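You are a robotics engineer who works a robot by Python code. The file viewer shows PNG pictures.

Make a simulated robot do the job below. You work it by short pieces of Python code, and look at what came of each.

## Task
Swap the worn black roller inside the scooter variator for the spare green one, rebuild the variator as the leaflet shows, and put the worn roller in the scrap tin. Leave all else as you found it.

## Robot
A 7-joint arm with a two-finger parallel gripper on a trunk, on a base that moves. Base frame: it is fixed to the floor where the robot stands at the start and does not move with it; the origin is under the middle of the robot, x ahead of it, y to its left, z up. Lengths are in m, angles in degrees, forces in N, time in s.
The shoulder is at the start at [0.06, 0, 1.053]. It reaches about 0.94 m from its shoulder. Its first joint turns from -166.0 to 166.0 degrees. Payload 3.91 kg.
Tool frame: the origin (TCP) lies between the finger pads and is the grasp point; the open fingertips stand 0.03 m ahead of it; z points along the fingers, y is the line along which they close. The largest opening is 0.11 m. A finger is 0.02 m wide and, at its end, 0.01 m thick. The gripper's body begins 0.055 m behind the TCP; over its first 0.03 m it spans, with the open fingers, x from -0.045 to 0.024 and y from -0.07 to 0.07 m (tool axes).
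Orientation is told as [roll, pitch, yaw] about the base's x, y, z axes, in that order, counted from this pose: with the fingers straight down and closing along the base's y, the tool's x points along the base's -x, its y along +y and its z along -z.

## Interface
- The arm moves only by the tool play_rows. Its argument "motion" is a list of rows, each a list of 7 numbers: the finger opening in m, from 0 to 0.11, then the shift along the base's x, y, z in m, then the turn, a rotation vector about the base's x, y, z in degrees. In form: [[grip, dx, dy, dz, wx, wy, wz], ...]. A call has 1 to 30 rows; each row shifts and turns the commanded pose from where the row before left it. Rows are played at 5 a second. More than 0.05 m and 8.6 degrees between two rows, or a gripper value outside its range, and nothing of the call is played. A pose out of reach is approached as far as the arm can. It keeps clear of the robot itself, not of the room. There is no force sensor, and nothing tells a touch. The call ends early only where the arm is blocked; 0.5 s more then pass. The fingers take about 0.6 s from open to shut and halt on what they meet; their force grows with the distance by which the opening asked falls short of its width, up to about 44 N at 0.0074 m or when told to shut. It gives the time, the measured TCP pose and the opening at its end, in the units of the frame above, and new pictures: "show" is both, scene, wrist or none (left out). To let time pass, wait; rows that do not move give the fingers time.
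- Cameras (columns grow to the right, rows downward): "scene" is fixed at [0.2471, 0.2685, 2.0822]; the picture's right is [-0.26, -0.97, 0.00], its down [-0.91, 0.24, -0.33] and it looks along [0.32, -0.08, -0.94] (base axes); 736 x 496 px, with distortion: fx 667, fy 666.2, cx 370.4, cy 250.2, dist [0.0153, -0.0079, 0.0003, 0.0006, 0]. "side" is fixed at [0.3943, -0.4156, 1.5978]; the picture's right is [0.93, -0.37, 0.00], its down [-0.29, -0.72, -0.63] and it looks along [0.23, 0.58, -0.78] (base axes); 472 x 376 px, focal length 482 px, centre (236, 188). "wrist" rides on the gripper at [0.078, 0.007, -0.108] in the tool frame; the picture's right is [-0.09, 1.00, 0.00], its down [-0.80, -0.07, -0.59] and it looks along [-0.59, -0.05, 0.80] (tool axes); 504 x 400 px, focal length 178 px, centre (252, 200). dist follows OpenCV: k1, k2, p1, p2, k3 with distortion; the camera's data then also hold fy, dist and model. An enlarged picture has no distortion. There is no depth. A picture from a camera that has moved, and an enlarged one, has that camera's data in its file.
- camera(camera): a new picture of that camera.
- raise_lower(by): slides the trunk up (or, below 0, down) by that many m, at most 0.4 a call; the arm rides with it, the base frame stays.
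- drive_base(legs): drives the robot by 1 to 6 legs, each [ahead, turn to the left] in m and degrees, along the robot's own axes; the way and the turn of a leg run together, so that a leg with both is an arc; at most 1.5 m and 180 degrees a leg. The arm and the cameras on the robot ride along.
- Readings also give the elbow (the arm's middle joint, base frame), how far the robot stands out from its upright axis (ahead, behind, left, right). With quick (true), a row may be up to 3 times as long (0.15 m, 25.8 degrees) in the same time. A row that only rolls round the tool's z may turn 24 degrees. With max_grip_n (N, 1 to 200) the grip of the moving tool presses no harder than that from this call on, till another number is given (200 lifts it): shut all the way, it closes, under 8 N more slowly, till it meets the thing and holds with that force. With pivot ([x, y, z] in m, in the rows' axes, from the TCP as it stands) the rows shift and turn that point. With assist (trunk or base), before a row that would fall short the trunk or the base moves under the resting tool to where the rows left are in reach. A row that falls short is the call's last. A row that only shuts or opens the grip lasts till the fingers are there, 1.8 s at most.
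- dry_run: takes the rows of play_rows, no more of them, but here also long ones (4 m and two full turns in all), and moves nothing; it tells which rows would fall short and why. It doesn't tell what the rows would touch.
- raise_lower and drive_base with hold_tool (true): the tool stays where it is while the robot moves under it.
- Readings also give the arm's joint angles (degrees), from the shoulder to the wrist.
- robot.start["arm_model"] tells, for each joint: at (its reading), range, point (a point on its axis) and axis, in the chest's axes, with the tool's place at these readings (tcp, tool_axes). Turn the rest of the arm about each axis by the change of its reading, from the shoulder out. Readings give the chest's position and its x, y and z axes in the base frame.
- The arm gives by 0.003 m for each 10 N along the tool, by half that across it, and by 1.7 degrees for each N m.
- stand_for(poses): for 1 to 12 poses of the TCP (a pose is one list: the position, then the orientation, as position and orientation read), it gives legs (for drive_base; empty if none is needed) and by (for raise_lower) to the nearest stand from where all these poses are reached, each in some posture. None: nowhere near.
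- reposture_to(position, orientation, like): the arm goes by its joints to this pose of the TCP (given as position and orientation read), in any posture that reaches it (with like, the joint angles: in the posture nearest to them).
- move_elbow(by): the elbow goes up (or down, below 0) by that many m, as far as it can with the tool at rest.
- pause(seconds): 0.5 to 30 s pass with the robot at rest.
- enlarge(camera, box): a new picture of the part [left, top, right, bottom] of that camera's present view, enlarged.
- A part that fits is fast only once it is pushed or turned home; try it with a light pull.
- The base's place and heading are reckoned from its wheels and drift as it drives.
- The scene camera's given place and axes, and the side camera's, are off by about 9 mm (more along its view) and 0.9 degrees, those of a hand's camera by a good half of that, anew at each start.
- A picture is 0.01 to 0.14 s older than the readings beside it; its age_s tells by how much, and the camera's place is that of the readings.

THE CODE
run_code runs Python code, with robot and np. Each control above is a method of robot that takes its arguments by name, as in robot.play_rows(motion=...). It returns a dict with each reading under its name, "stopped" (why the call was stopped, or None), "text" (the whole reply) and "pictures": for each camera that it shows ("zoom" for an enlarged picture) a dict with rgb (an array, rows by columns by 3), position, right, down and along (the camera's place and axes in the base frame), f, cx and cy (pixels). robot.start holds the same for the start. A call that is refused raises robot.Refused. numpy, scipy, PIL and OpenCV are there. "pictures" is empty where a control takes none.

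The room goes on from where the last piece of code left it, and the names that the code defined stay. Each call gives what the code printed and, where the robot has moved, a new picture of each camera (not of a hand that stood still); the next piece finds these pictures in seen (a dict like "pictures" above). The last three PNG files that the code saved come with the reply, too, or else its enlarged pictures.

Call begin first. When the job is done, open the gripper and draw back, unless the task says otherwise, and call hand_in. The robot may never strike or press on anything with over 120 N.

Request:
begin()

```text
The code runs in /workdir/runs/start0.
t: 0.0
position: [0.436, -0.1883, 1.065]
orientation: [0.0, 0.0, -0.1]
opening: 0.1101
joint angles: [34.7, 10.1, 9.3, 111.5, -1.9, 58.6, -24.6]
elbow: [0.1489, -0.055, 1.4187]
trunk travel left (down, up): [-0.498, 0.112]
robot x, y, heading: [-0.0028, -0.0028, -0.0]
stands out: [0.492, 0.25, 0.258, 0.258]
chest position: [-0.001, -0.0005, 1.0525]
chest axes: [[1.0, 0.0, 0.0], [0.0, 1.0, 0.0], [0.0, 0.0, 1.0]]
at 0 s; pictures: scene, wrist, side
```

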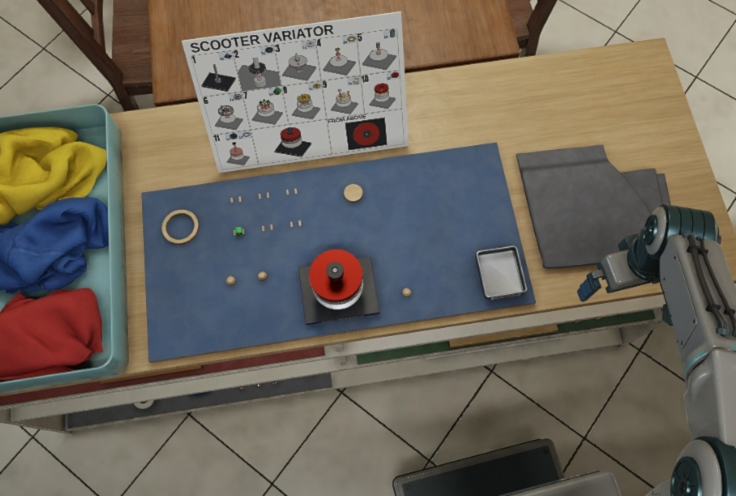

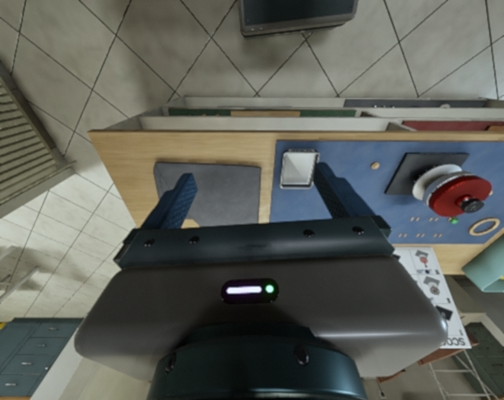

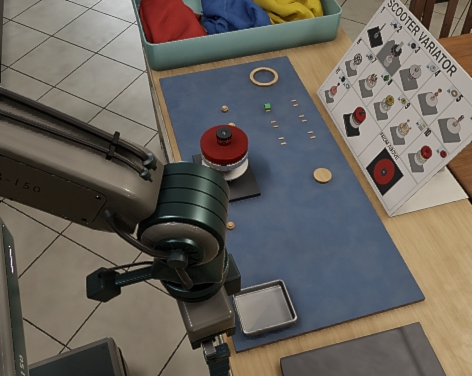

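```python
from PIL import Image
def save(p,name,scale=1):
    im=Image.fromarray(p['rgb'] if isinstance(p,dict) else p)
    if scale!=1: im=im.resize((int(im.width*scale),int(im.height*scale)),Image.LANCZOS)
    im.save(name)
r=robot.enlarge(camera='scene',box=[180,10,420,175]); print(r['text']); save(r['pictures']['zoom'],'a.png')
print(r['pictures']['zoom']['rgb'].shape)
r=robot.enlarge(camera='scene',box=[140,160,420,340]); save(r['pictures']['zoom'],'b.png')
r=robot.enlarge(camera='side',box=[160,90,300,210]); save(r['pictures']['zoom'],'c.png')
print(robot.start.keys()); print(robot.start['arm_model'])
```

```text
3.03 times; it has an f, cx and cy of its own
(499, 736, 3)
dict_keys(['stopped', 'text', 't', 'position', 'orientation', 'opening', 'joint angles', 'elbow', 'trunk travel left (down, up)', 'robot x, y, heading', 'stands out', 'chest position', 'chest axes', 'pictures', 'arm_model'])
{'at': [34.74, 10.06, 9.28, 111.51, -1.9, 58.57, -24.61], 'range': [[-164.0, 164.0], [-84.0, 118.0], [-147.0, 147.0], [2.0, 147.0], [-164.0, 164.0], [-115.0, 115.0], [-172.0, 172.0]], 'point': [[0.06, 0.0, -0.1599], [0.06, 0.0, 0.0001], [0.0763, -0.0114, 0.1123], [0.1481, -0.0538, 0.3677], [0.2524, -0.1029, 0.3416], [0.4371, -0.1875, 0.2175], [0.4371, -0.1875, 0.1475]], 'axis': [[0.0, 0.0, -1.0], [0.5698, 0.8218, 0.0], [0.1435, -0.0995, 0.9846], [0.4319, 0.9015, 0.0282], [0.7758, -0.3554, -0.5214], [0.4164, 0.9092, -0.0001], [0.0, -0.0001, -1.0]], 'slides': [False, False, False, False, False, False, False], 'tcp': [0.4371, -0.1875, 0.0125], 'tool_axes': [[-1.0, 0.0001, 0.0], [0.0001, 1.0, -0.0001], [0.0, -0.0001, -1.0]]}
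at 0 s; pictures: a.png, b.png, c.png
```

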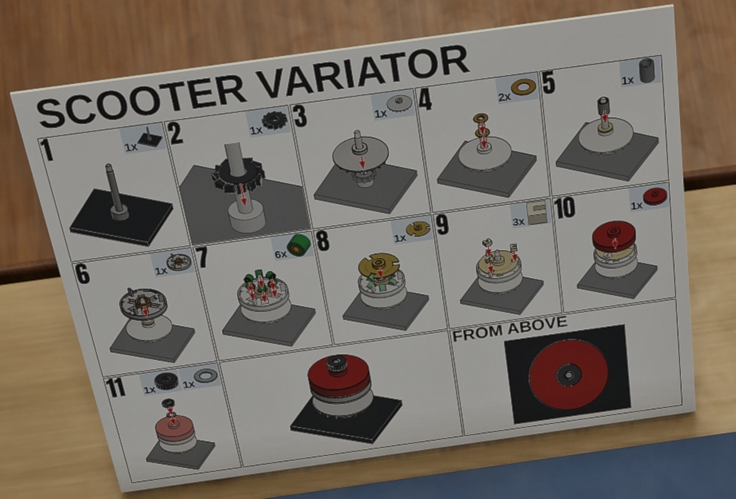

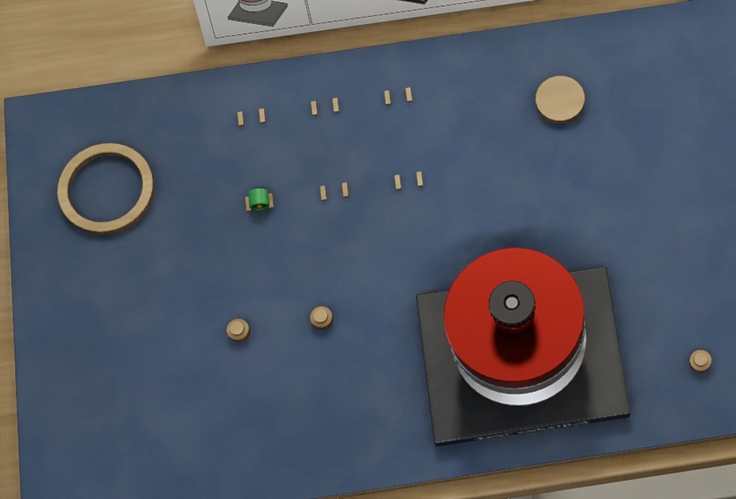

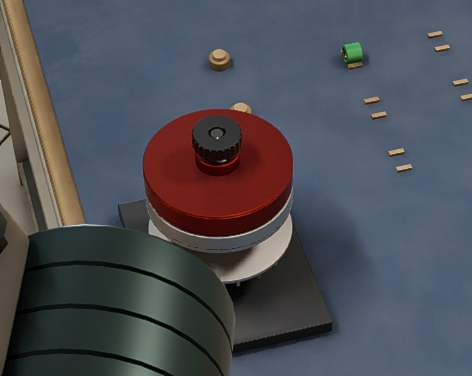

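```python
r=robot.enlarge(camera='scene',box=[185,35,305,120]); save(r['pictures']['zoom'],'a.png',1.5)
r=robot.enlarge(camera='scene',box=[285,25,405,110]); save(r['pictures']['zoom'],'b.png',1.5)
r=robot.enlarge(camera='scene',box=[200,90,320,175]); save(r['pictures']['zoom'],'c.png',1.5)
```

```text
at 0 s; pictures: a.png, b.png, c.png
```

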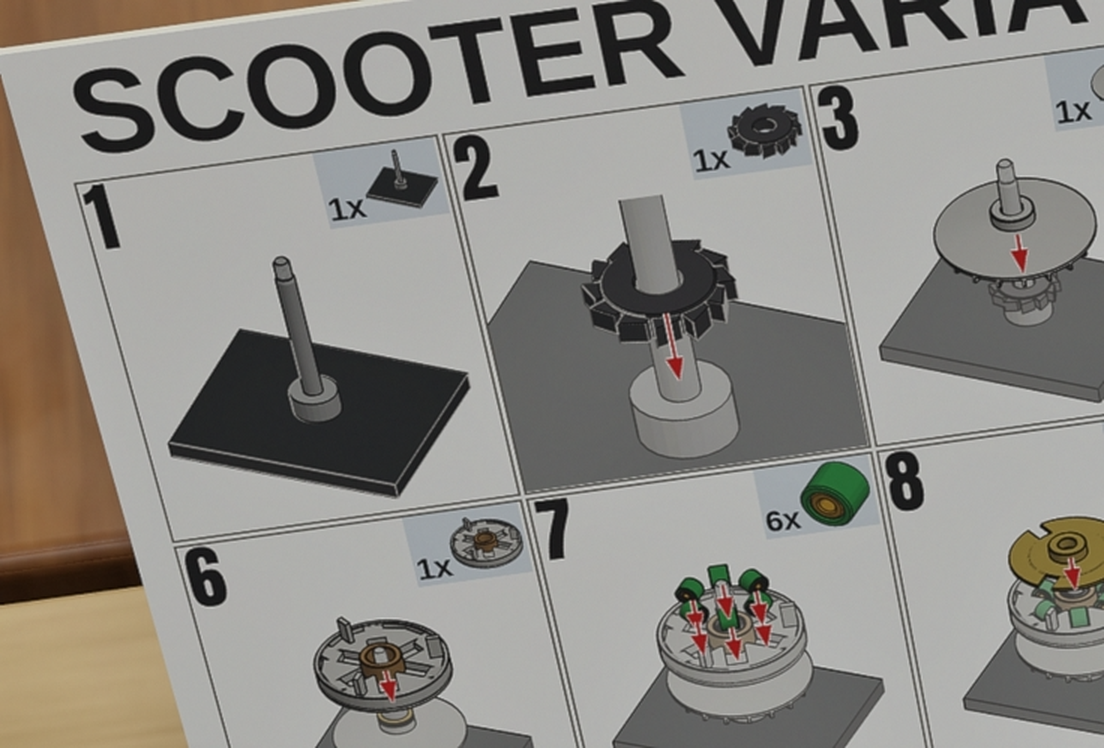

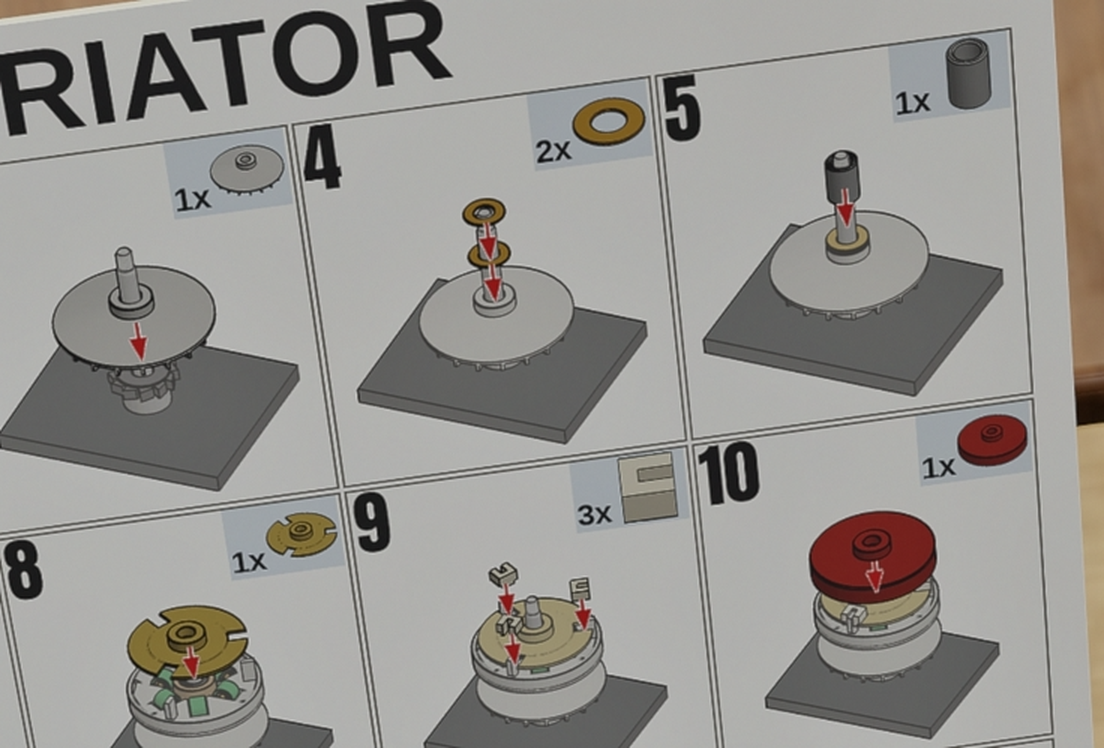

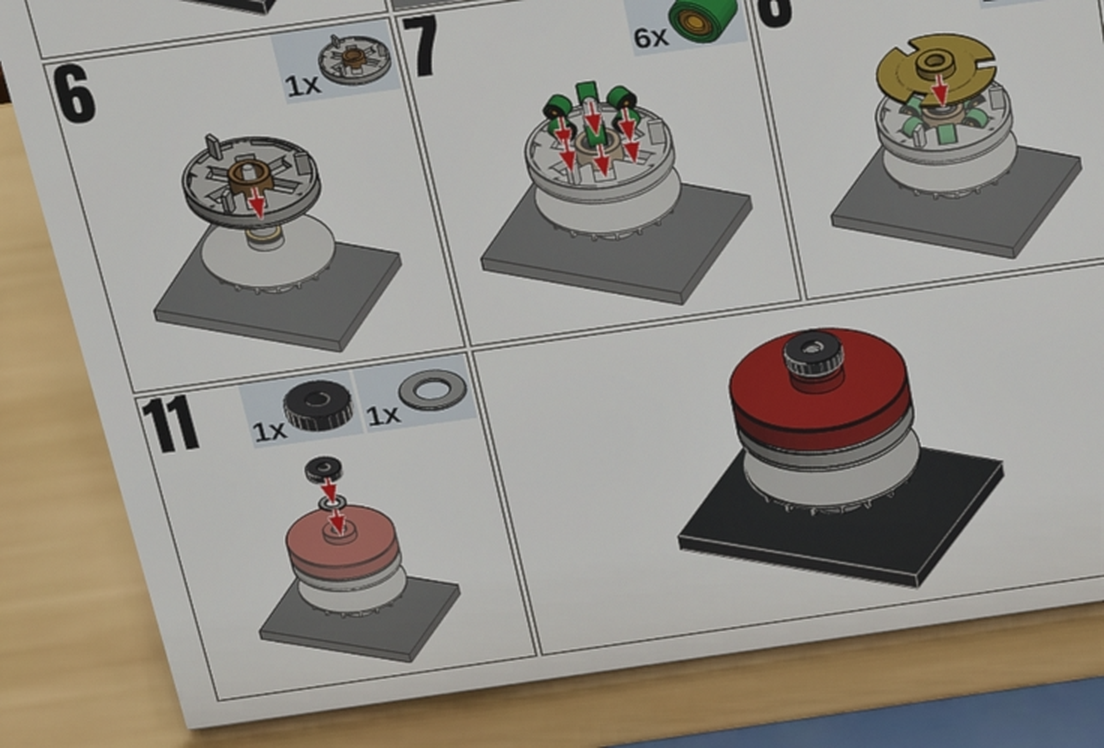

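```python
r=robot.enlarge(camera='scene',box=[288,70,368,125]); save(r['pictures']['zoom'],'a.png',1.5); print(r['text'])
r=robot.enlarge(camera='scene',box=[280,235,400,325]); save(r['pictures']['zoom'],'b.png',1.5)
r=robot.enlarge(camera='side',box=[185,115,265,180]); save(r['pictures']['zoom'],'c.png',2)
for k,v in robot.start['pictures'].items(): print(k,{a:b for a,b in v.items() if a!='rgb'})
print({a:b for a,b in r['pictures']['zoom'].items() if a!='rgb'})
```

```text
9.07 times; it has an f, cx and cy of its own
scene {'position': array([0.2471, 0.2685, 2.0822]), 'right': array([-0.255 , -0.9669,  0.    ]), 'down': array([-0.9122,  0.2406, -0.3316]), 'along': array([ 0.3207, -0.0846, -0.9434]), 'f': 667.0, 'cx': 370.4, 'cy': 250.2, 'fy': 666.2, 'dist': array([ 0.0153, -0.0079,  0.0003,  0.0006,  0.    ]), 'model': 'radial', 'age_s': 0.121}
wrist {'position': array([ 0.3599, -0.1807,  1.1741]), 'right': array([ 8.88e-02,  9.96e-01, -3.00e-04]), 'down': array([ 0.8001, -0.0711,  0.5956]), 'along': array([ 0.5932, -0.0533, -0.8032]), 'f': 178.5, 'cx': 252.0, 'cy': 200.0, 'age_s': 0.114}
side {'position': array([ 0.3943, -0.4156,  1.5978]), 'right': array([ 0.9305, -0.3662,  0.    ]), 'down': array([-0.2852, -0.7248, -0.6272]), 'along': array([ 0.2297,  0.5836, -0.7789]), 'f': 481.6, 'cx': 236.0, 'cy': 188.0, 'age_s': 0.139}
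{'position': array([ 0.3943, -0.4156,  1.5978]), 'right': array([ 0.9305, -0.3662,  0.    ]), 'down': array([-0.2852, -0.7248, -0.6272]), 'along': array([ 0.2297,  0.5836, -0.7789]), 'f': 2785.7, 'cx': 299.6, 'cy': 422.3, 'age_s': 0.139}
at 0 s; pictures: a.png, b.png, c.png
```

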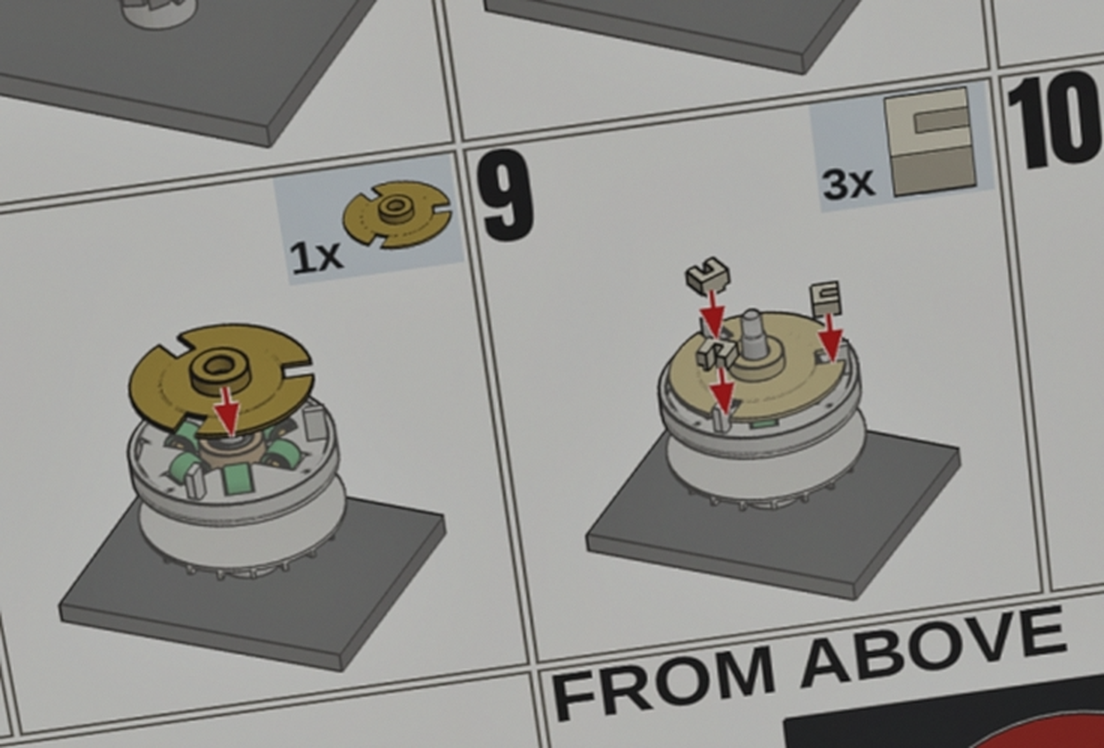

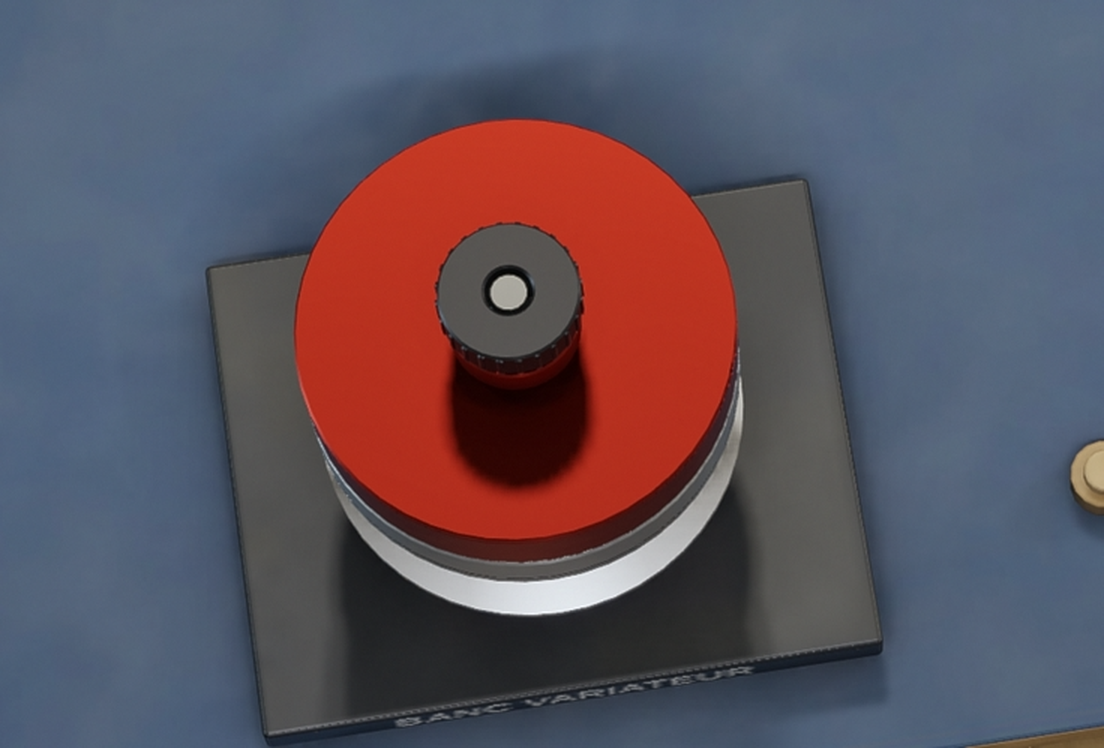

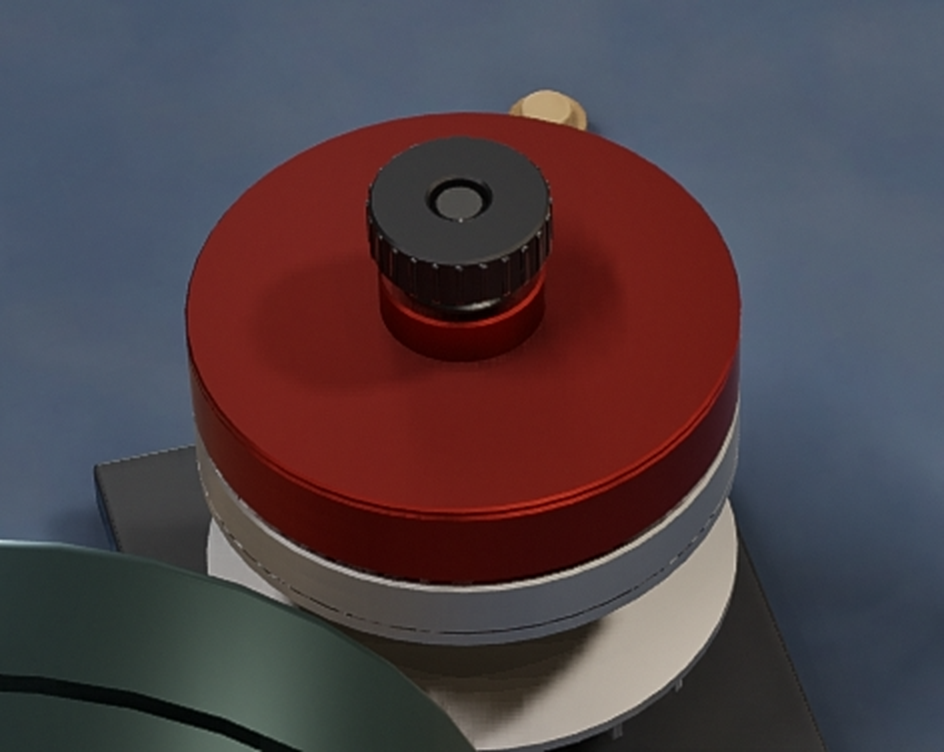

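```python
import cv2
from scipy.spatial.transform import Rotation as Rot
from scipy.optimize import least_squares
np.set_printoptions(precision=4,suppress=True,linewidth=150)
def camR(p): 
    R=np.array([p['right'],p['down'],p['along']],float).T
    u,s,vt=np.linalg.svd(R); return u@vt
def ray(p,uv):
    u,v=uv
    if 'dist' in p and p['dist'] is not None:
        K=np.array([[p['f'],0,p['cx']],[0,p.get('fy',p['f']),p['cy']],[0,0,1]])
        x,y=cv2.undistortPoints(np.array([[[u,v]]],float),K,np.array(p['dist'],float))[0,0]
    else: x,y=(u-p['cx'])/p['f'],(v-p['cy'])/p.get('fy',p['f'])
    d=camR(p)@np.array([x,y,1.]); return np.array(p['position'],float),d/np.linalg.norm(d)
def proj(p,X):
    q=(np.atleast_2d(X)-p['position'])@camR(p)
    o=np.stack([p['f']*q[:,0]/q[:,2]+p['cx'],p.get('fy',p['f'])*q[:,1]/q[:,2]+p['cy']],1)
    return o[0] if np.ndim(X)==1 else o
def tri(obs):
    A=np.zeros((3,3));b=np.zeros(3);rs=[ray(p,uv) for p,uv in obs]
    for o,d in rs:
        M=np.eye(3)-np.outer(d,d);A+=M;b+=M@o
    X=np.linalg.solve(A,b)
    return X,[float(np.linalg.norm(np.cross(X-o,d))) for o,d in rs]
def onz(p,uv,z):
    o,d=ray(p,uv); return o+d*(z-o[2])/d[2]
S0=robot.start['pictures']['scene'];D0=robot.start['pictures']['side'];W0=robot.start['pictures']['wrist']
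for n,a,b in [('nut',(335.3,269.5),(224.4,133.3)),('green',(238.5,231),(268,105.5)),('disc',(353,192),(322.5,174.5)),('ring',(180,226),(264,76)),('peg1',(230.5,280),(225,107)),('peg3',(406.5,292),(230.5,224.5)),('matFR',(497,143),(425,298)),('matFL',(142,192),(287,56)),('matNR',(535,303),(236,350))]:
    print(n,tri([(S0,a),(D0,b)]))
```

```text
nut (array([0.6249, 0.2357, 0.9145]), [0.0007839376765360807, 0.000783937676536072])
green (array([0.8007, 0.4063, 0.7893]), [0.0031327799674130273, 0.003132779967413414])
disc (array([0.8228, 0.1549, 0.7906]), [0.0006944871863377928, 0.0006944871863376002])
ring (array([0.8427, 0.5228, 0.7847]), [0.0012035272005258306, 0.0012035272005262918])
peg1 (array([0.7002, 0.4427, 0.7874]), [0.0024953194651608037, 0.00249531946516053])
peg3 (array([0.5847, 0.1052, 0.7894]), [0.0027246555912595408, 0.0027246555912595898])
matFR (array([ 0.8555, -0.176 ,  0.7926]), [0.001222128957468412, 0.0012221289574683482])
matFL (array([0.9435, 0.5899, 0.7767]), [0.00041972811201042076, 0.0004197281120103054])
matNR (array([ 0.4997, -0.1375,  0.7859]), [0.004317181528756371, 0.004317181528756418])
at 0 s; pictures: none, as the robot has not moved
```

```python
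for uv in [(130,381),(330,344),(560,307),(660,292)]:
    print('edge',uv,onz(S0,uv,0.78))
for uv in [(70,432),(330,388),(640,345)]:
    print('low',uv,onz(S0,uv,0.0),onz(S0,uv,0.12))
for uv in [(393,478),(552,438)]:
    print('base',uv,onz(S0,uv,0.2),onz(S0,uv,0.3))
print('leaflet top L',tri([(S0,(182,41)),(D0,(388,-3))]))
print('basket corner',tri([(S0,(108,108)),(D0,(340,12))]))
print('tin',onz(S0,(500,272),0.80))
r=robot.enlarge(camera='scene',box=[0,250,400,496]); save(r['pictures']['zoom'],'a.png')
r=robot.enlarge(camera='wrist',box=[0,0,504,400]); save(r['pictures']['zoom'],'b.png',2)
```

```text
edge (130, 381) [0.5489 0.6694 0.78  ]
edge (330, 344) [0.5203 0.2788 0.78  ]
edge (560, 307) [ 0.4759 -0.1851  0.78  ]
edge (660, 292) [ 0.4542 -0.3905  0.78  ]
low (70, 432) [0.6241 1.1047 0.    ] [0.6024 1.0565 0.12  ]
low (330, 388) [0.5508 0.3173 0.    ] [0.5333 0.3144 0.12  ]
low (640, 345) [ 0.4333 -0.6565  0.    ] [ 0.4226 -0.6032  0.12  ]
base (393, 478) [0.2485 0.2059 0.2   ] [0.2484 0.2093 0.3   ]
base (552, 438) [ 0.238  -0.2389  0.2   ] [ 0.2385 -0.2119  0.3   ]
leaflet top L (array([1.0979, 0.4121, 1.0197]), [0.006425378843663542, 0.006425378843663452])
basket corner (array([1.1053, 0.6083, 0.866 ]), [0.0008037552457843394, 0.0008037552457843242])
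tin [ 0.5714 -0.0868  0.8   ]
at 0 s; pictures: a.png, b.png
```

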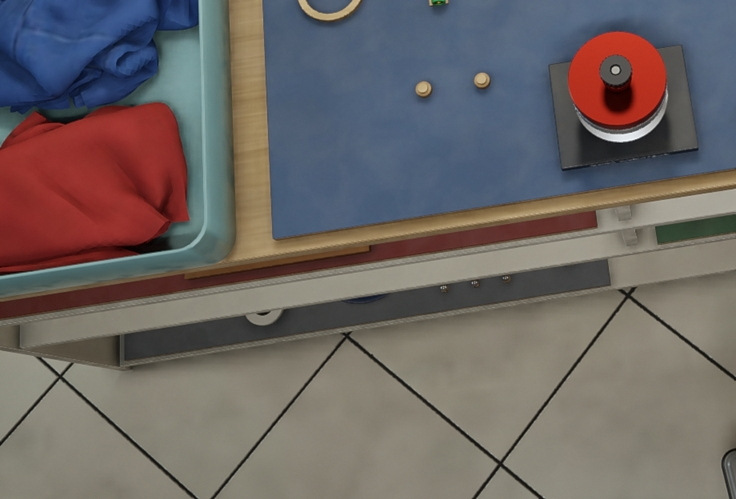

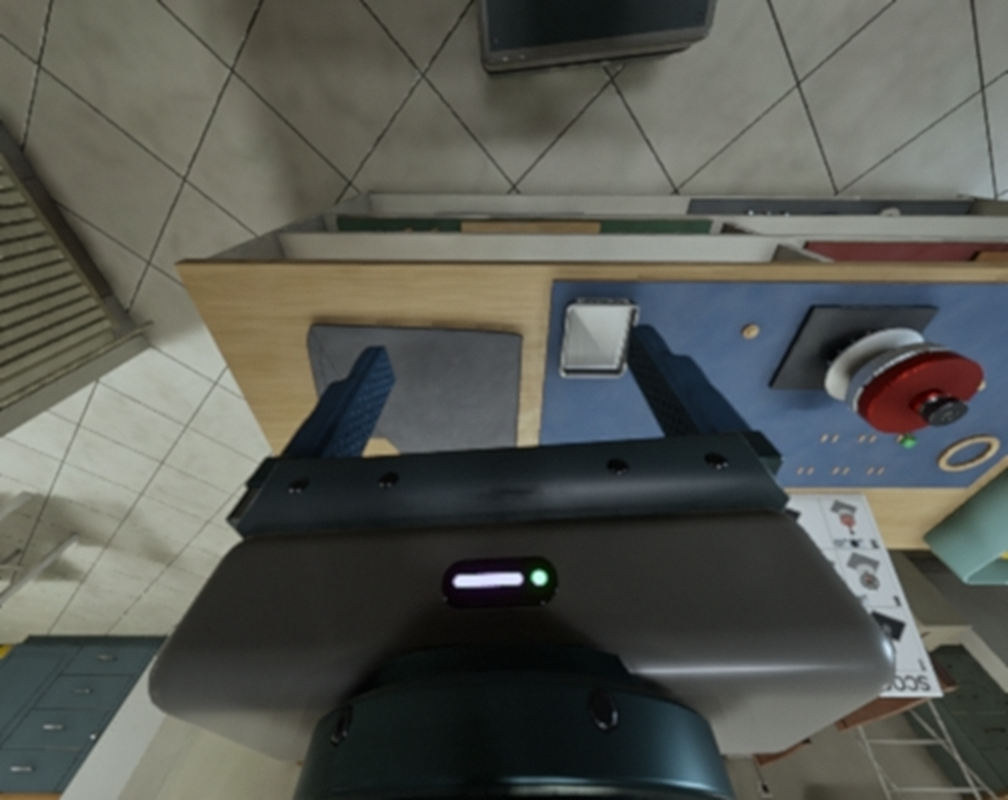

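```python
r=robot.play_rows(motion=[[0.11,-0.02,0,0.04,0,0,0]]*2)
r=robot.drive_base(legs=[[0,82],[0.47,0],[0,-87]])
print(r['text'])
```

```text
t: 10.8
position: [0.4468, 0.2289, 1.1438]
orientation: [0.0, -0.1, -6.6]
opening: 0.1101
joint angles: [36.5, 0.6, 7.5, 109.2, -0.1, 70.1, -28.9]
elbow: [0.1689, 0.4283, 1.4346]
trunk travel left (down, up): [-0.498, 0.112]
robot x, y, heading: [0.0726, 0.4592, -6.7]
stands out: [0.449, 0.258, 0.258, 0.258]
chest position: [0.0748, 0.4603, 1.0528]
chest axes: [[0.9936, -0.1128, -0.0001], [0.1128, 0.9936, 0.0], [0.0001, 0.0, 1.0]]
at 11 s; pictures: scene, wrist, side
```

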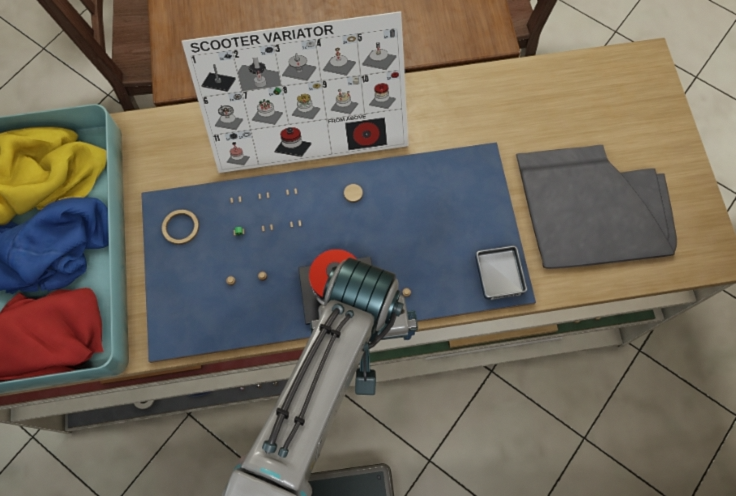

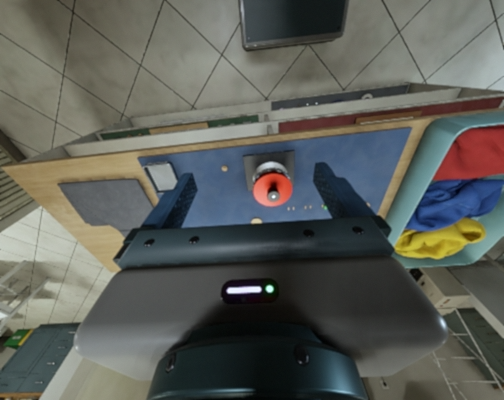

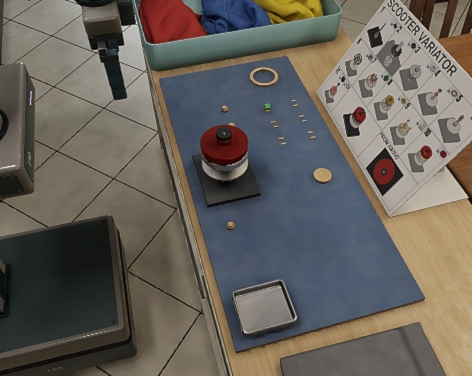

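```python
r=robot.drive_base(legs=[[0.135,0]])
print(r['text'])
print(robot.stand_for(poses=[[0.625,0.236,0.9,0,0,0],[0.8,0.406,0.81,0,0,0],[0.843,0.523,0.83,0,0,0],[0.823,0.155,0.83,0,0,0],[0.823,0.155,0.98,0,0,0],[0.571,-0.087,0.82,0,0,0],[0.571,-0.087,0.95,0,0,0],[0.585,0.105,0.82,0,0,0]])['text'])
```

```text
t: 12.5
position: [0.5805, 0.2143, 1.1447]
orientation: [0.0, -0.1, -6.7]
opening: 0.1101
joint angles: [36.5, 0.7, 7.6, 109.2, -0.1, 70.1, -28.9]
elbow: [0.3028, 0.4142, 1.4329]
trunk travel left (down, up): [-0.498, 0.112]
robot x, y, heading: [0.2084, 0.4474, -6.6]
stands out: [0.448, 0.258, 0.258, 0.258]
chest position: [0.2081, 0.4443, 1.0525]
chest axes: [[0.9935, -0.114, 0.0003], [0.114, 0.9935, 0.0], [-0.0003, 0.0001, 1.0]]
legs: [[0.0, -63.4], [0.1677, 0.0], [0.0, 63.4]]
by: 0.0
at 13 s; pictures: scene, wrist, side
```

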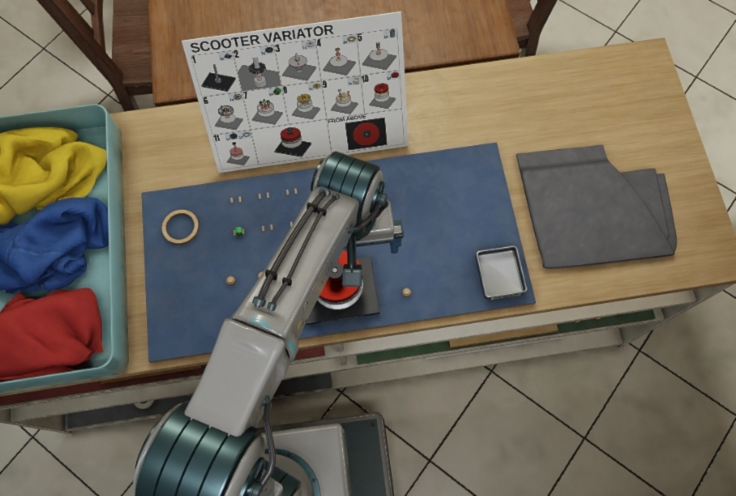

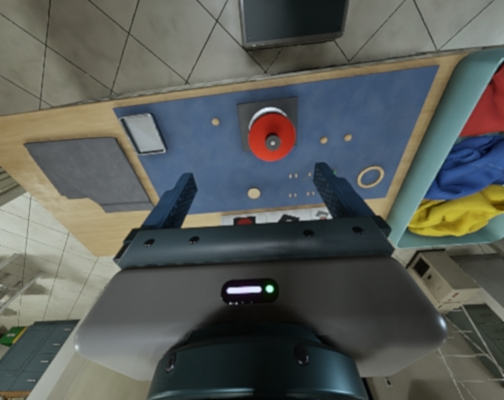

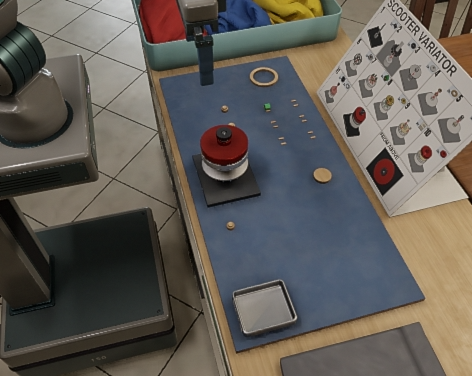

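```python
R0=np.diag([-1.,1,-1])
def toolR(o): return Rot.from_euler('xyz',o,degrees=True).as_matrix()@R0
ST={'r':r}
def cur():
    r=ST['r']; return np.array(r['position'],float),np.array(r['orientation'],float)
p,o=cur()
for n,t,yaw in [('var',[0.625,0.236,0.88],0),('green',[0.8,0.406,0.81],0),('ring',[0.843,0.523,0.83],0),('disc',[0.823,0.155,0.83],0),('discH',[0.823,0.155,0.98],0),('tin',[0.571,-0.087,0.82],-40),('tinH',[0.571,-0.087,0.95],-40),('peg3',[0.585,0.105,0.82],0)]:
    d=np.array(t)-p
    print(n,robot.dry_run(motion=[[0.11,*d,0,0,yaw]])['text'])
```

```text
var every row is in reach
green every row is in reach
ring every row is in reach
disc every row is in reach
discH every row is in reach
tin every row is in reach
tinH every row is in reach
peg3 every row is in reach
at 13 s; pictures: scene, wrist, side
```

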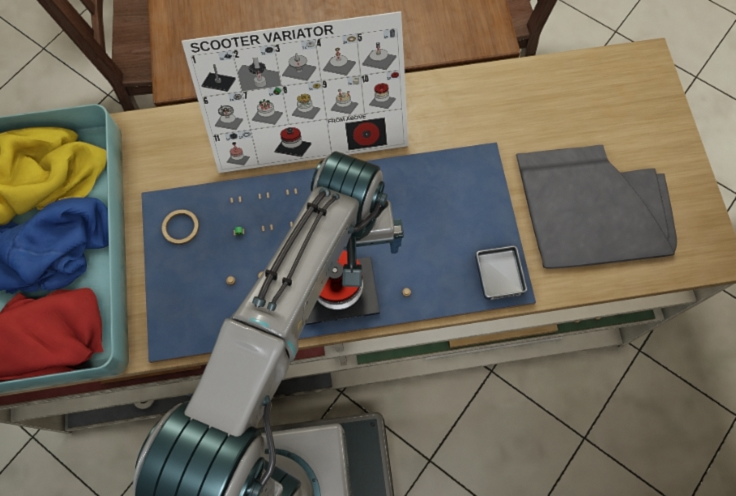

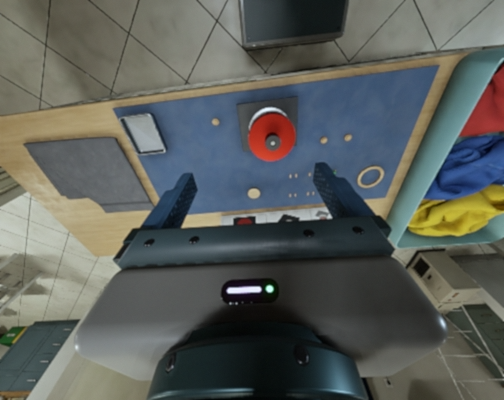

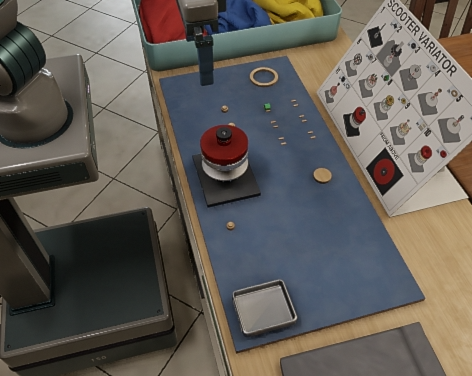

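```python
p,o=cur()
CMD={'p':p.copy(),'o':o.copy(),'g':0.11}
LOG=[]
def play(rows,**kw):
    r=robot.play_rows(motion=[[float(x) for x in w] for w in rows],**kw); ST['r']=r; return r
def mkrows(p,o,g,step,astep):
    p0,o0=CMD['p'],CMD['o']
    n=int(max(1,np.ceil(np.linalg.norm(p-p0)/step-1e-9),np.ceil(np.linalg.norm(o-o0)/astep-1e-9)))
    rows=[];Rp=toolR(o0)
    for i in range(1,n+1):
        Rn=toolR(o0+(o-o0)*i/n); w=Rot.from_matrix(Rn@Rp.T).as_rotvec(degrees=True); Rp=Rn
        rows.append([g,*((p-p0)/n),*w])
    return rows
def go(p=None,yaw=None,g=None,o=None,d=None,step=0.035,astep=8.0,hold=1,v=True,**kw):
    p=CMD['p'].copy() if p is None else np.array(p,float)
    if d is not None: p=p+np.array(d,float)
    o=CMD['o'].copy() if o is None else np.array(o,float)
    if yaw is not None: o[2]=yaw
    g=CMD['g'] if g is None else g
    rows=mkrows(p,o,g,step,astep)+[[g,0,0,0,0,0,0]]*hold
    for i in range(0,len(rows),30):
        r=play(rows[i:i+30],**kw)
        if r['stopped']:
            print('STOPPED',r['text']); CMD['p'],CMD['o']=cur(); CMD['o'][2]+=360*np.round((o[2]-CMD['o'][2])/360); CMD['g']=g
            raise RuntimeError('stopped')
    CMD['p'],CMD['o'],CMD['g']=p,o,g
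    mp,mo=cur(); do=(mo-o+180)%360-180
    LOG.append((p.copy(),o.copy(),mp,mo))
    if v: print('cmd',p,o,'err mm',np.round((mp-p)*1000,1),np.round(do,1),'open',r['opening'],'j7',r['joint angles'][6])
    return r
def grip(g,**kw):
    r=play([[g,0,0,0,0,0,0]]*2,**kw); CMD['g']=g
    mp,mo=cur(); print('grip',g,'->',r['opening'],'err mm',np.round((mp-CMD['p'])*1000,1),r['stopped']); return r
def zoom(cam,c,half,name=None,scale=1):
    W,H={'scene':(736,496),'side':(472,376),'wrist':(504,400)}[cam]
    hx=half;hy=half*H/W
    cx=min(max(c[0],hx),W-hx);cy=min(max(c[1],hy),H-hy)
    r=robot.enlarge(camera=cam,box=[int(round(cx-hx)),int(round(cy-hy)),int(round(cx+hx)),int(round(cy+hy))])
    z=r['pictures']['zoom']; z['cam']=cam; z['cmd']=(CMD['p'].copy(),CMD['o'].copy()); z['meas']=cur(); z['keys']=list(r.keys())
    if name: save(z,name,scale)
    return z
r=go([0.625,0.236,0.99],o=[0,0,-6.6])
print(r['text'])
w=robot.camera(camera='wrist'); print(w['text']); w=w['pictures']['wrist']
c=proj(w,np.array([0.625,0.236,0.914])); print(c)
z=zoom('wrist',c,84,'a.png',2); print({a:b for a,b in z.items() if a!='rgb'})
```

```text
cmd [0.625 0.236 0.99 ] [ 0.   0.  -6.6] err mm [ 0.6 -1.7  1.1] [ 0.  -0.1  0. ] open 0.1101 j7 -20.1
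t: 14.2
position: [0.6256, 0.2343, 0.9911]
orientation: [0.0, -0.1, -6.6]
opening: 0.1101
joint angles: [31.0, 14.7, 9.0, 119.3, -3.2, 46.1, -20.1]
elbow: [0.3769, 0.3622, 1.4126]
joints allow a turn about the tool's z of: [260.0, -210.0]
trunk travel left (down, up): [-0.498, 0.112]
robot x, y, heading: [0.2085, 0.4473, -6.6]
stands out: [0.494, 0.258, 0.258, 0.258]
chest position: [0.2079, 0.4448, 1.0529]
chest axes: [[0.9935, -0.114, -0.0003], [0.114, 0.9935, 0.0], [0.0002, -0.0001, 1.0]]
taken
[252.2774 157.1274]
{'position': array([0.548 , 0.2514, 1.0993]), 'right': array([0.2007, 0.9797, 0.0003]), 'down': array([ 0.7878, -0.1616,  0.5944]), 'along': array([ 0.5824, -0.119 , -0.8041]), 'f': 532.7, 'cx': 252.0, 'cy': 328.4, 'age_s': 0.141, 'cam': 'wrist', 'cmd': (array([0.625, 0.236, 0.99 ]), array([ 0. ,  0. , -6.6])), 'meas': (array([0.6256, 0.2343, 0.9911]), array([ 0. , -0.1, -6.6])), 'keys': ['stopped', 'text', '2.98 times; it has an f, cx and cy of its own', 'pictures']}
at 14 s; pictures: scene, wrist, side, a.png
```

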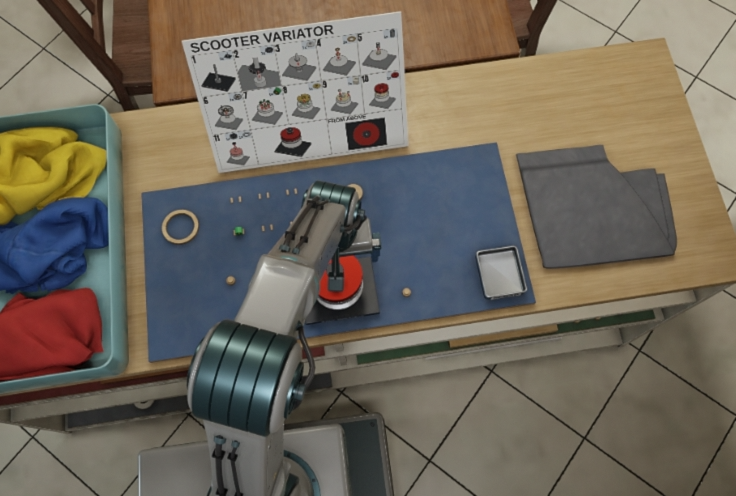

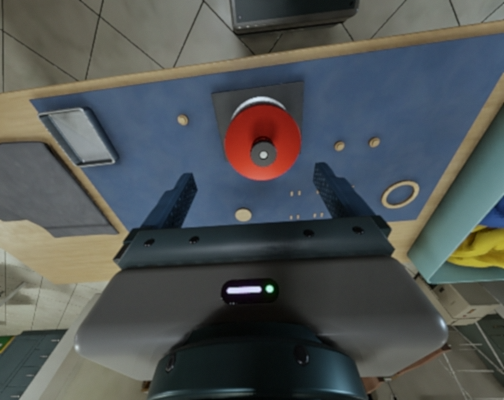

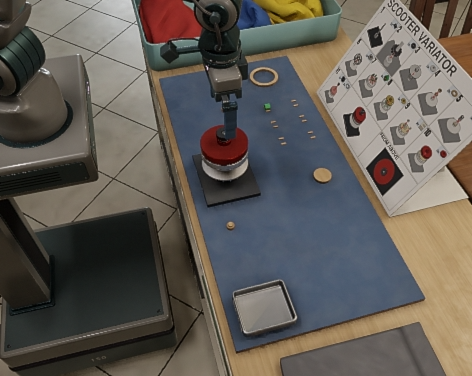

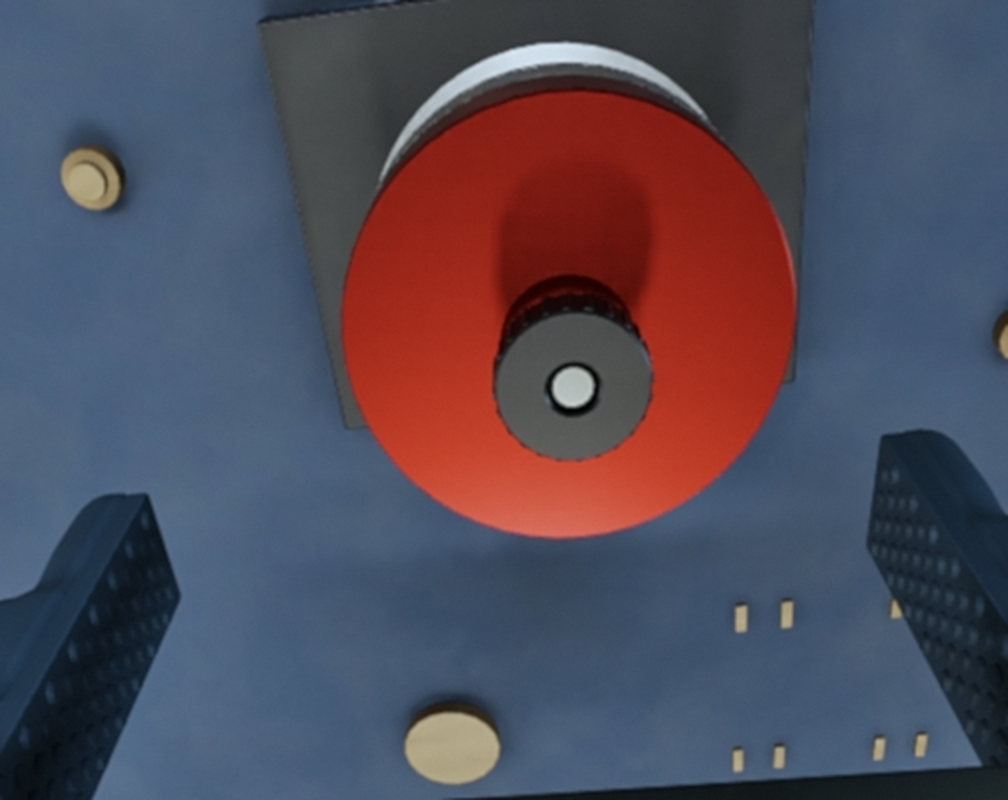

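```python
CAL=[]
def snapset(pts):
    w=robot.camera(camera='wrist')['pictures']['wrist']; w['cmd']=(CMD['p'].copy(),CMD['o'].copy()); w['meas']=cur()
    out={'full':w}
    for n,X in pts.items():
        c=proj(w,np.array(X))
        if 20<c[0]<484 and 20<c[1]<215: out[n]=zoom('wrist',c,42)
    CAL.append(out); return out
PTS={'shaft':[0.625,0.248,0.914],'peg3':[0.585,0.117,0.79],'peg1':[0.70,0.455,0.79],'disc':[0.823,0.167,0.79]}
C0=np.array([0.625,0.248,0])
for dp,o in [([0,0,0.99],[0,0,-6.6]),([0,0,0.965],[0,0,55]),([0,0,0.99],[0,0,115]),([0.03,0.03,1.05],[0,0,55]),([0,0,0.965],[0,0,-6.6]),([0,0,0.965],[0,0,-70]),([0,0,0.99],[0,0,-130]),([0,0,0.965],[0,0,-175]),([0.02,-0.04,1.05],[0,0,-96])]:
    go(C0+dp,o=o,hold=2); s=snapset(PTS); print(list(s))
def sheet(ims,name,cols=3,w=336):
    ims=[Image.fromarray(i['rgb'] if isinstance(i,dict) else i) for i in ims]
    h=int(w*ims[0].height/ims[0].width); rows=(len(ims)+cols-1)//cols
    S=Image.new('RGB',(w*cols,h*rows))
    for k,i in enumerate(ims): S.paste(i.resize((w,h),Image.LANCZOS),((k%cols)*w,(k//cols)*h))
    S.save(name)
sheet([s['shaft'] for s in CAL],'a.png')
```

```text
cmd [0.625 0.248 0.99 ] [ 0.   0.  -6.6] err mm [-1.2 -1.9  0.2] [ 0.  -0.1  0. ] open 0.1101 j7 -18.6
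['full', 'shaft', 'peg3', 'peg1']
cmd [0.625 0.248 0.965] [ 0.  0. 55.] err mm [ 0.2  0.1 -0.3] [0.1 0.  0.3] open 0.1101 j7 -75.3
['full', 'shaft', 'disc']
cmd [0.625 0.248 0.99 ] [  0.   0. 115.] err mm [-0.3  0.6 -0.7] [0.2 0.2 0.4] open 0.1101 j7 -131.1
['full', 'shaft', 'peg3', 'peg1']
cmd [0.655 0.278 1.05 ] [ 0.  0. 55.] err mm [ 0.5  2.2 -0.9] [-0.1  0.2  0.1] open 0.1101 j7 -71.2
['full', 'shaft', 'peg1', 'disc']
cmd [0.625 0.248 0.965] [ 0.   0.  -6.6] err mm [-1.8 -0.7  0.6] [0.1 0.4 0. ] open 0.1101 j7 -16.4
['full', 'shaft', 'peg3', 'peg1']
cmd [0.625 0.248 0.965] [  0.   0. -70.] err mm [0.5 0.3 0. ] [-0.2  0.1  0.1] open 0.1101 j7 42.0
['full', 'shaft', 'peg3', 'disc']
cmd [0.625 0.248 0.99 ] [   0.    0. -130.] err mm [ 0.   1.7 -1.2] [-0.1  0.  -0.1] open 0.1101 j7 98.9
['full', 'shaft', 'peg3', 'disc']
cmd [0.625 0.248 0.965] [   0.    0. -175.] err mm [-1.3  0.8 -1.6] [-0.4  0.1  0. ] open 0.1101 j7 139.3
['full', 'shaft', 'peg3', 'peg1']
cmd [0.645 0.208 1.05 ] [  0.   0. -96.] err mm [ 0.4  0.6 -0.6] [0.2 0.  0.4] open 0.1101 j7 62.4
['full', 'shaft', 'peg3', 'disc']
at 32 s; pictures: scene, wrist, side, a.png
```

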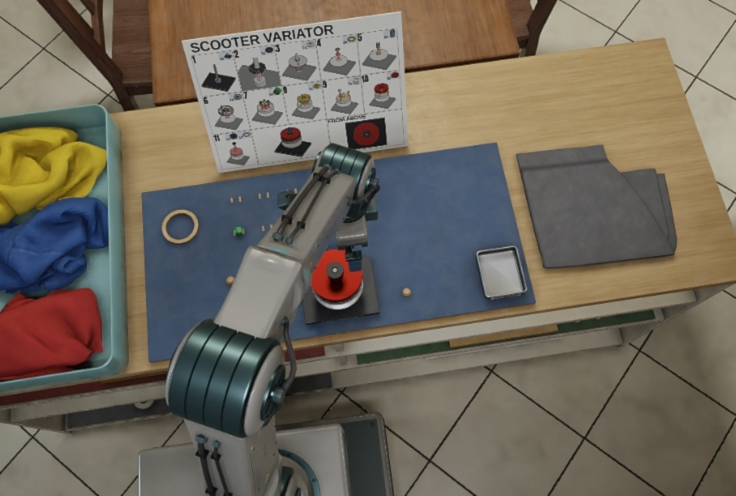

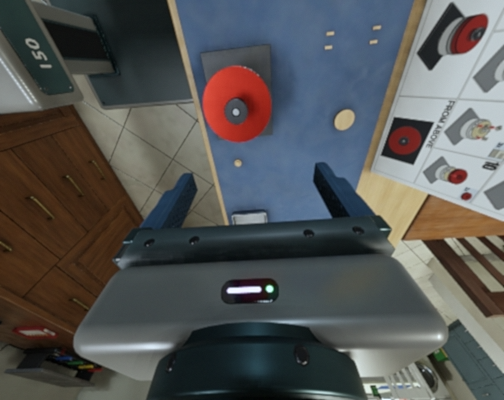

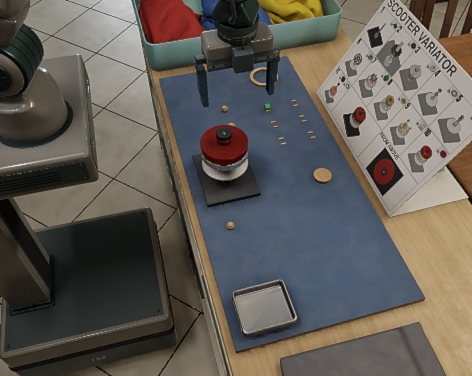

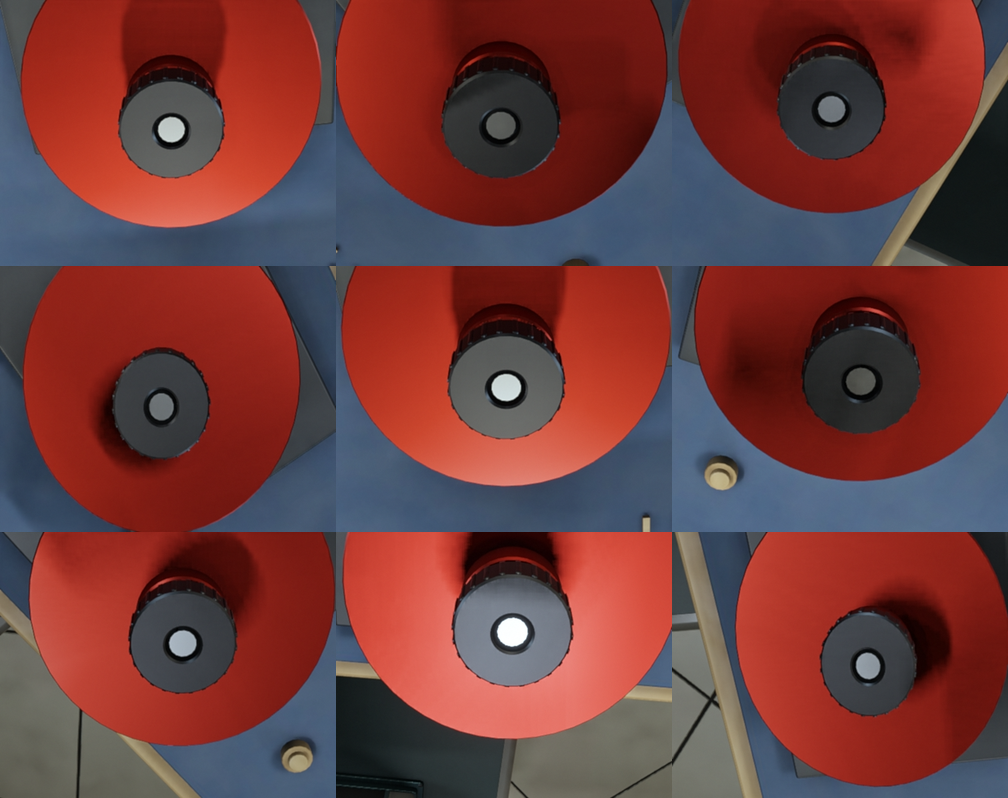

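```python
from scipy import ndimage as ndi
def blob(z,seed,frac=0.5,R=40):
    g=cv2.GaussianBlur(z['rgb'].astype(np.float32).mean(2),(0,0),1.0)
    u,v=int(seed[0]),int(seed[1]); 
    yy,xx=np.mgrid[:g.shape[0],:g.shape[1]]; m=(xx-u)**2+(yy-v)**2<R*R
    hi=np.median(g[v-4:v+5,u-4:u+5]); lo=np.percentile(g[m],8)
    lab,_=ndi.label((g>lo+(hi-lo)*frac)&m); k=lab[v,u]; mk=ndi.binary_fill_holes(lab==k)
    return np.array([xx[mk].mean(),yy[mk].mean()]),np.sqrt(mk.sum()/np.pi)
seeds=[(171,130),(500,125),(831,109),(161,407),(506,388),(861,381),(182,643),(512,632),(868,665)]
OBS=[]
for k,(s,sd) in enumerate(zip(CAL,seeds)):
    sd=((sd[0]%336)*1.5,(sd[1]%266)*1.5)
    c,rad=blob(s['shaft'],sd); print(k,c,rad,s['shaft']['f'],s['shaft']['cx'],s['shaft']['cy'])
    OBS.append((k,'shaft',s['shaft'],c))
ims=[]
for k,s in enumerate(CAL):
    for n in ['peg3','peg1','disc']:
        if n in s:
            z=s[n]; a=z['rgb'].astype(np.float32); g=cv2.GaussianBlur(a,(0,0),1.0)
            tan=(g[...,0]-g[...,2]>25)&(g[...,1]>0.68*g[...,0])
            lab,nn=ndi.label(tan); c0=proj(z,np.array(PTS[n])); best=None
            for j in range(1,nn+1):
                mk=lab==j
                if mk.sum()<300: continue
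                yy,xx=np.nonzero(mk); dd=np.hypot(xx.mean()-c0[0],yy.mean()-c0[1])
                if best is None or dd<best[0]: best=(dd,xx.mean(),yy.mean())
            if best is None: print(k,n,'none'); continue
            u,v=int(best[1]),int(best[2]); 
            pad=np.pad(z['rgb'],((80,80),(80,80),(0,0)))
            ims.append(pad[v:v+160,u:u+160]); print(len(ims)-1,k,n,np.round(best,1))
            s[n+'_c']=np.array(best[1:])
sheet(ims,'a.png',cols=6,w=200)
```

```text
0 [256.5748 194.5166] 19.576646877473273 1065.4 246.0 453.7
1 [246.7001 188.075 ] 21.312630236183175 1065.4 258.0 406.0
2 [239.0787 163.5586] 20.113971893676243 1065.4 246.0 453.7
3 [241.6468 211.2545] 19.339444569737623 1065.4 240.1 776.1
4 [254.993  182.3167] 21.312630236183175 1070.8 252.0 380.0
5 [282.9596 172.9738] 21.185300080932176 1065.4 258.0 382.1
6 [273.6945 167.0992] 20.106057680545288 1065.4 246.0 447.8
7 [264.3167 150.0594] 22.440281636885864 1065.4 246.0 394.0
8 [293.5601 201.015 ] 18.982275710779543 1070.8 390.0 728.0
0 0 peg3 [ 52.6 303.1 215.9]
1 0 peg1 [ 61.2 193.9 181.3]
2 1 disc [ 50.8 300.8 189.2]
3 2 peg3 [ 56.7 195.8 208.3]
4 2 peg1 [188.8 313.9  22.1]
5 3 peg1 [ 31.4 237.9 170.4]
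6 3 disc [ 34.2 286.2 203.9]
7 4 peg3 [ 54.8 303.5 208.8]
8 4 peg1 [ 65.8 189.1 175.5]
9 5 peg3 [ 53.3 293.5 165.6]
10 5 disc [211.  462.5 167.1]
11 6 peg3 [ 45.5 254.7 154.6]
12 6 disc [ 49.  205.  187.7]
13 7 peg3 [ 58.3 230.5 145. ]
14 7 peg1 [102.3 353.5 202.1]
15 8 peg3 [ 42.1 287.4 173. ]
16 8 disc [ 23.  248.  177.2]
at 32 s; pictures: a.png
```

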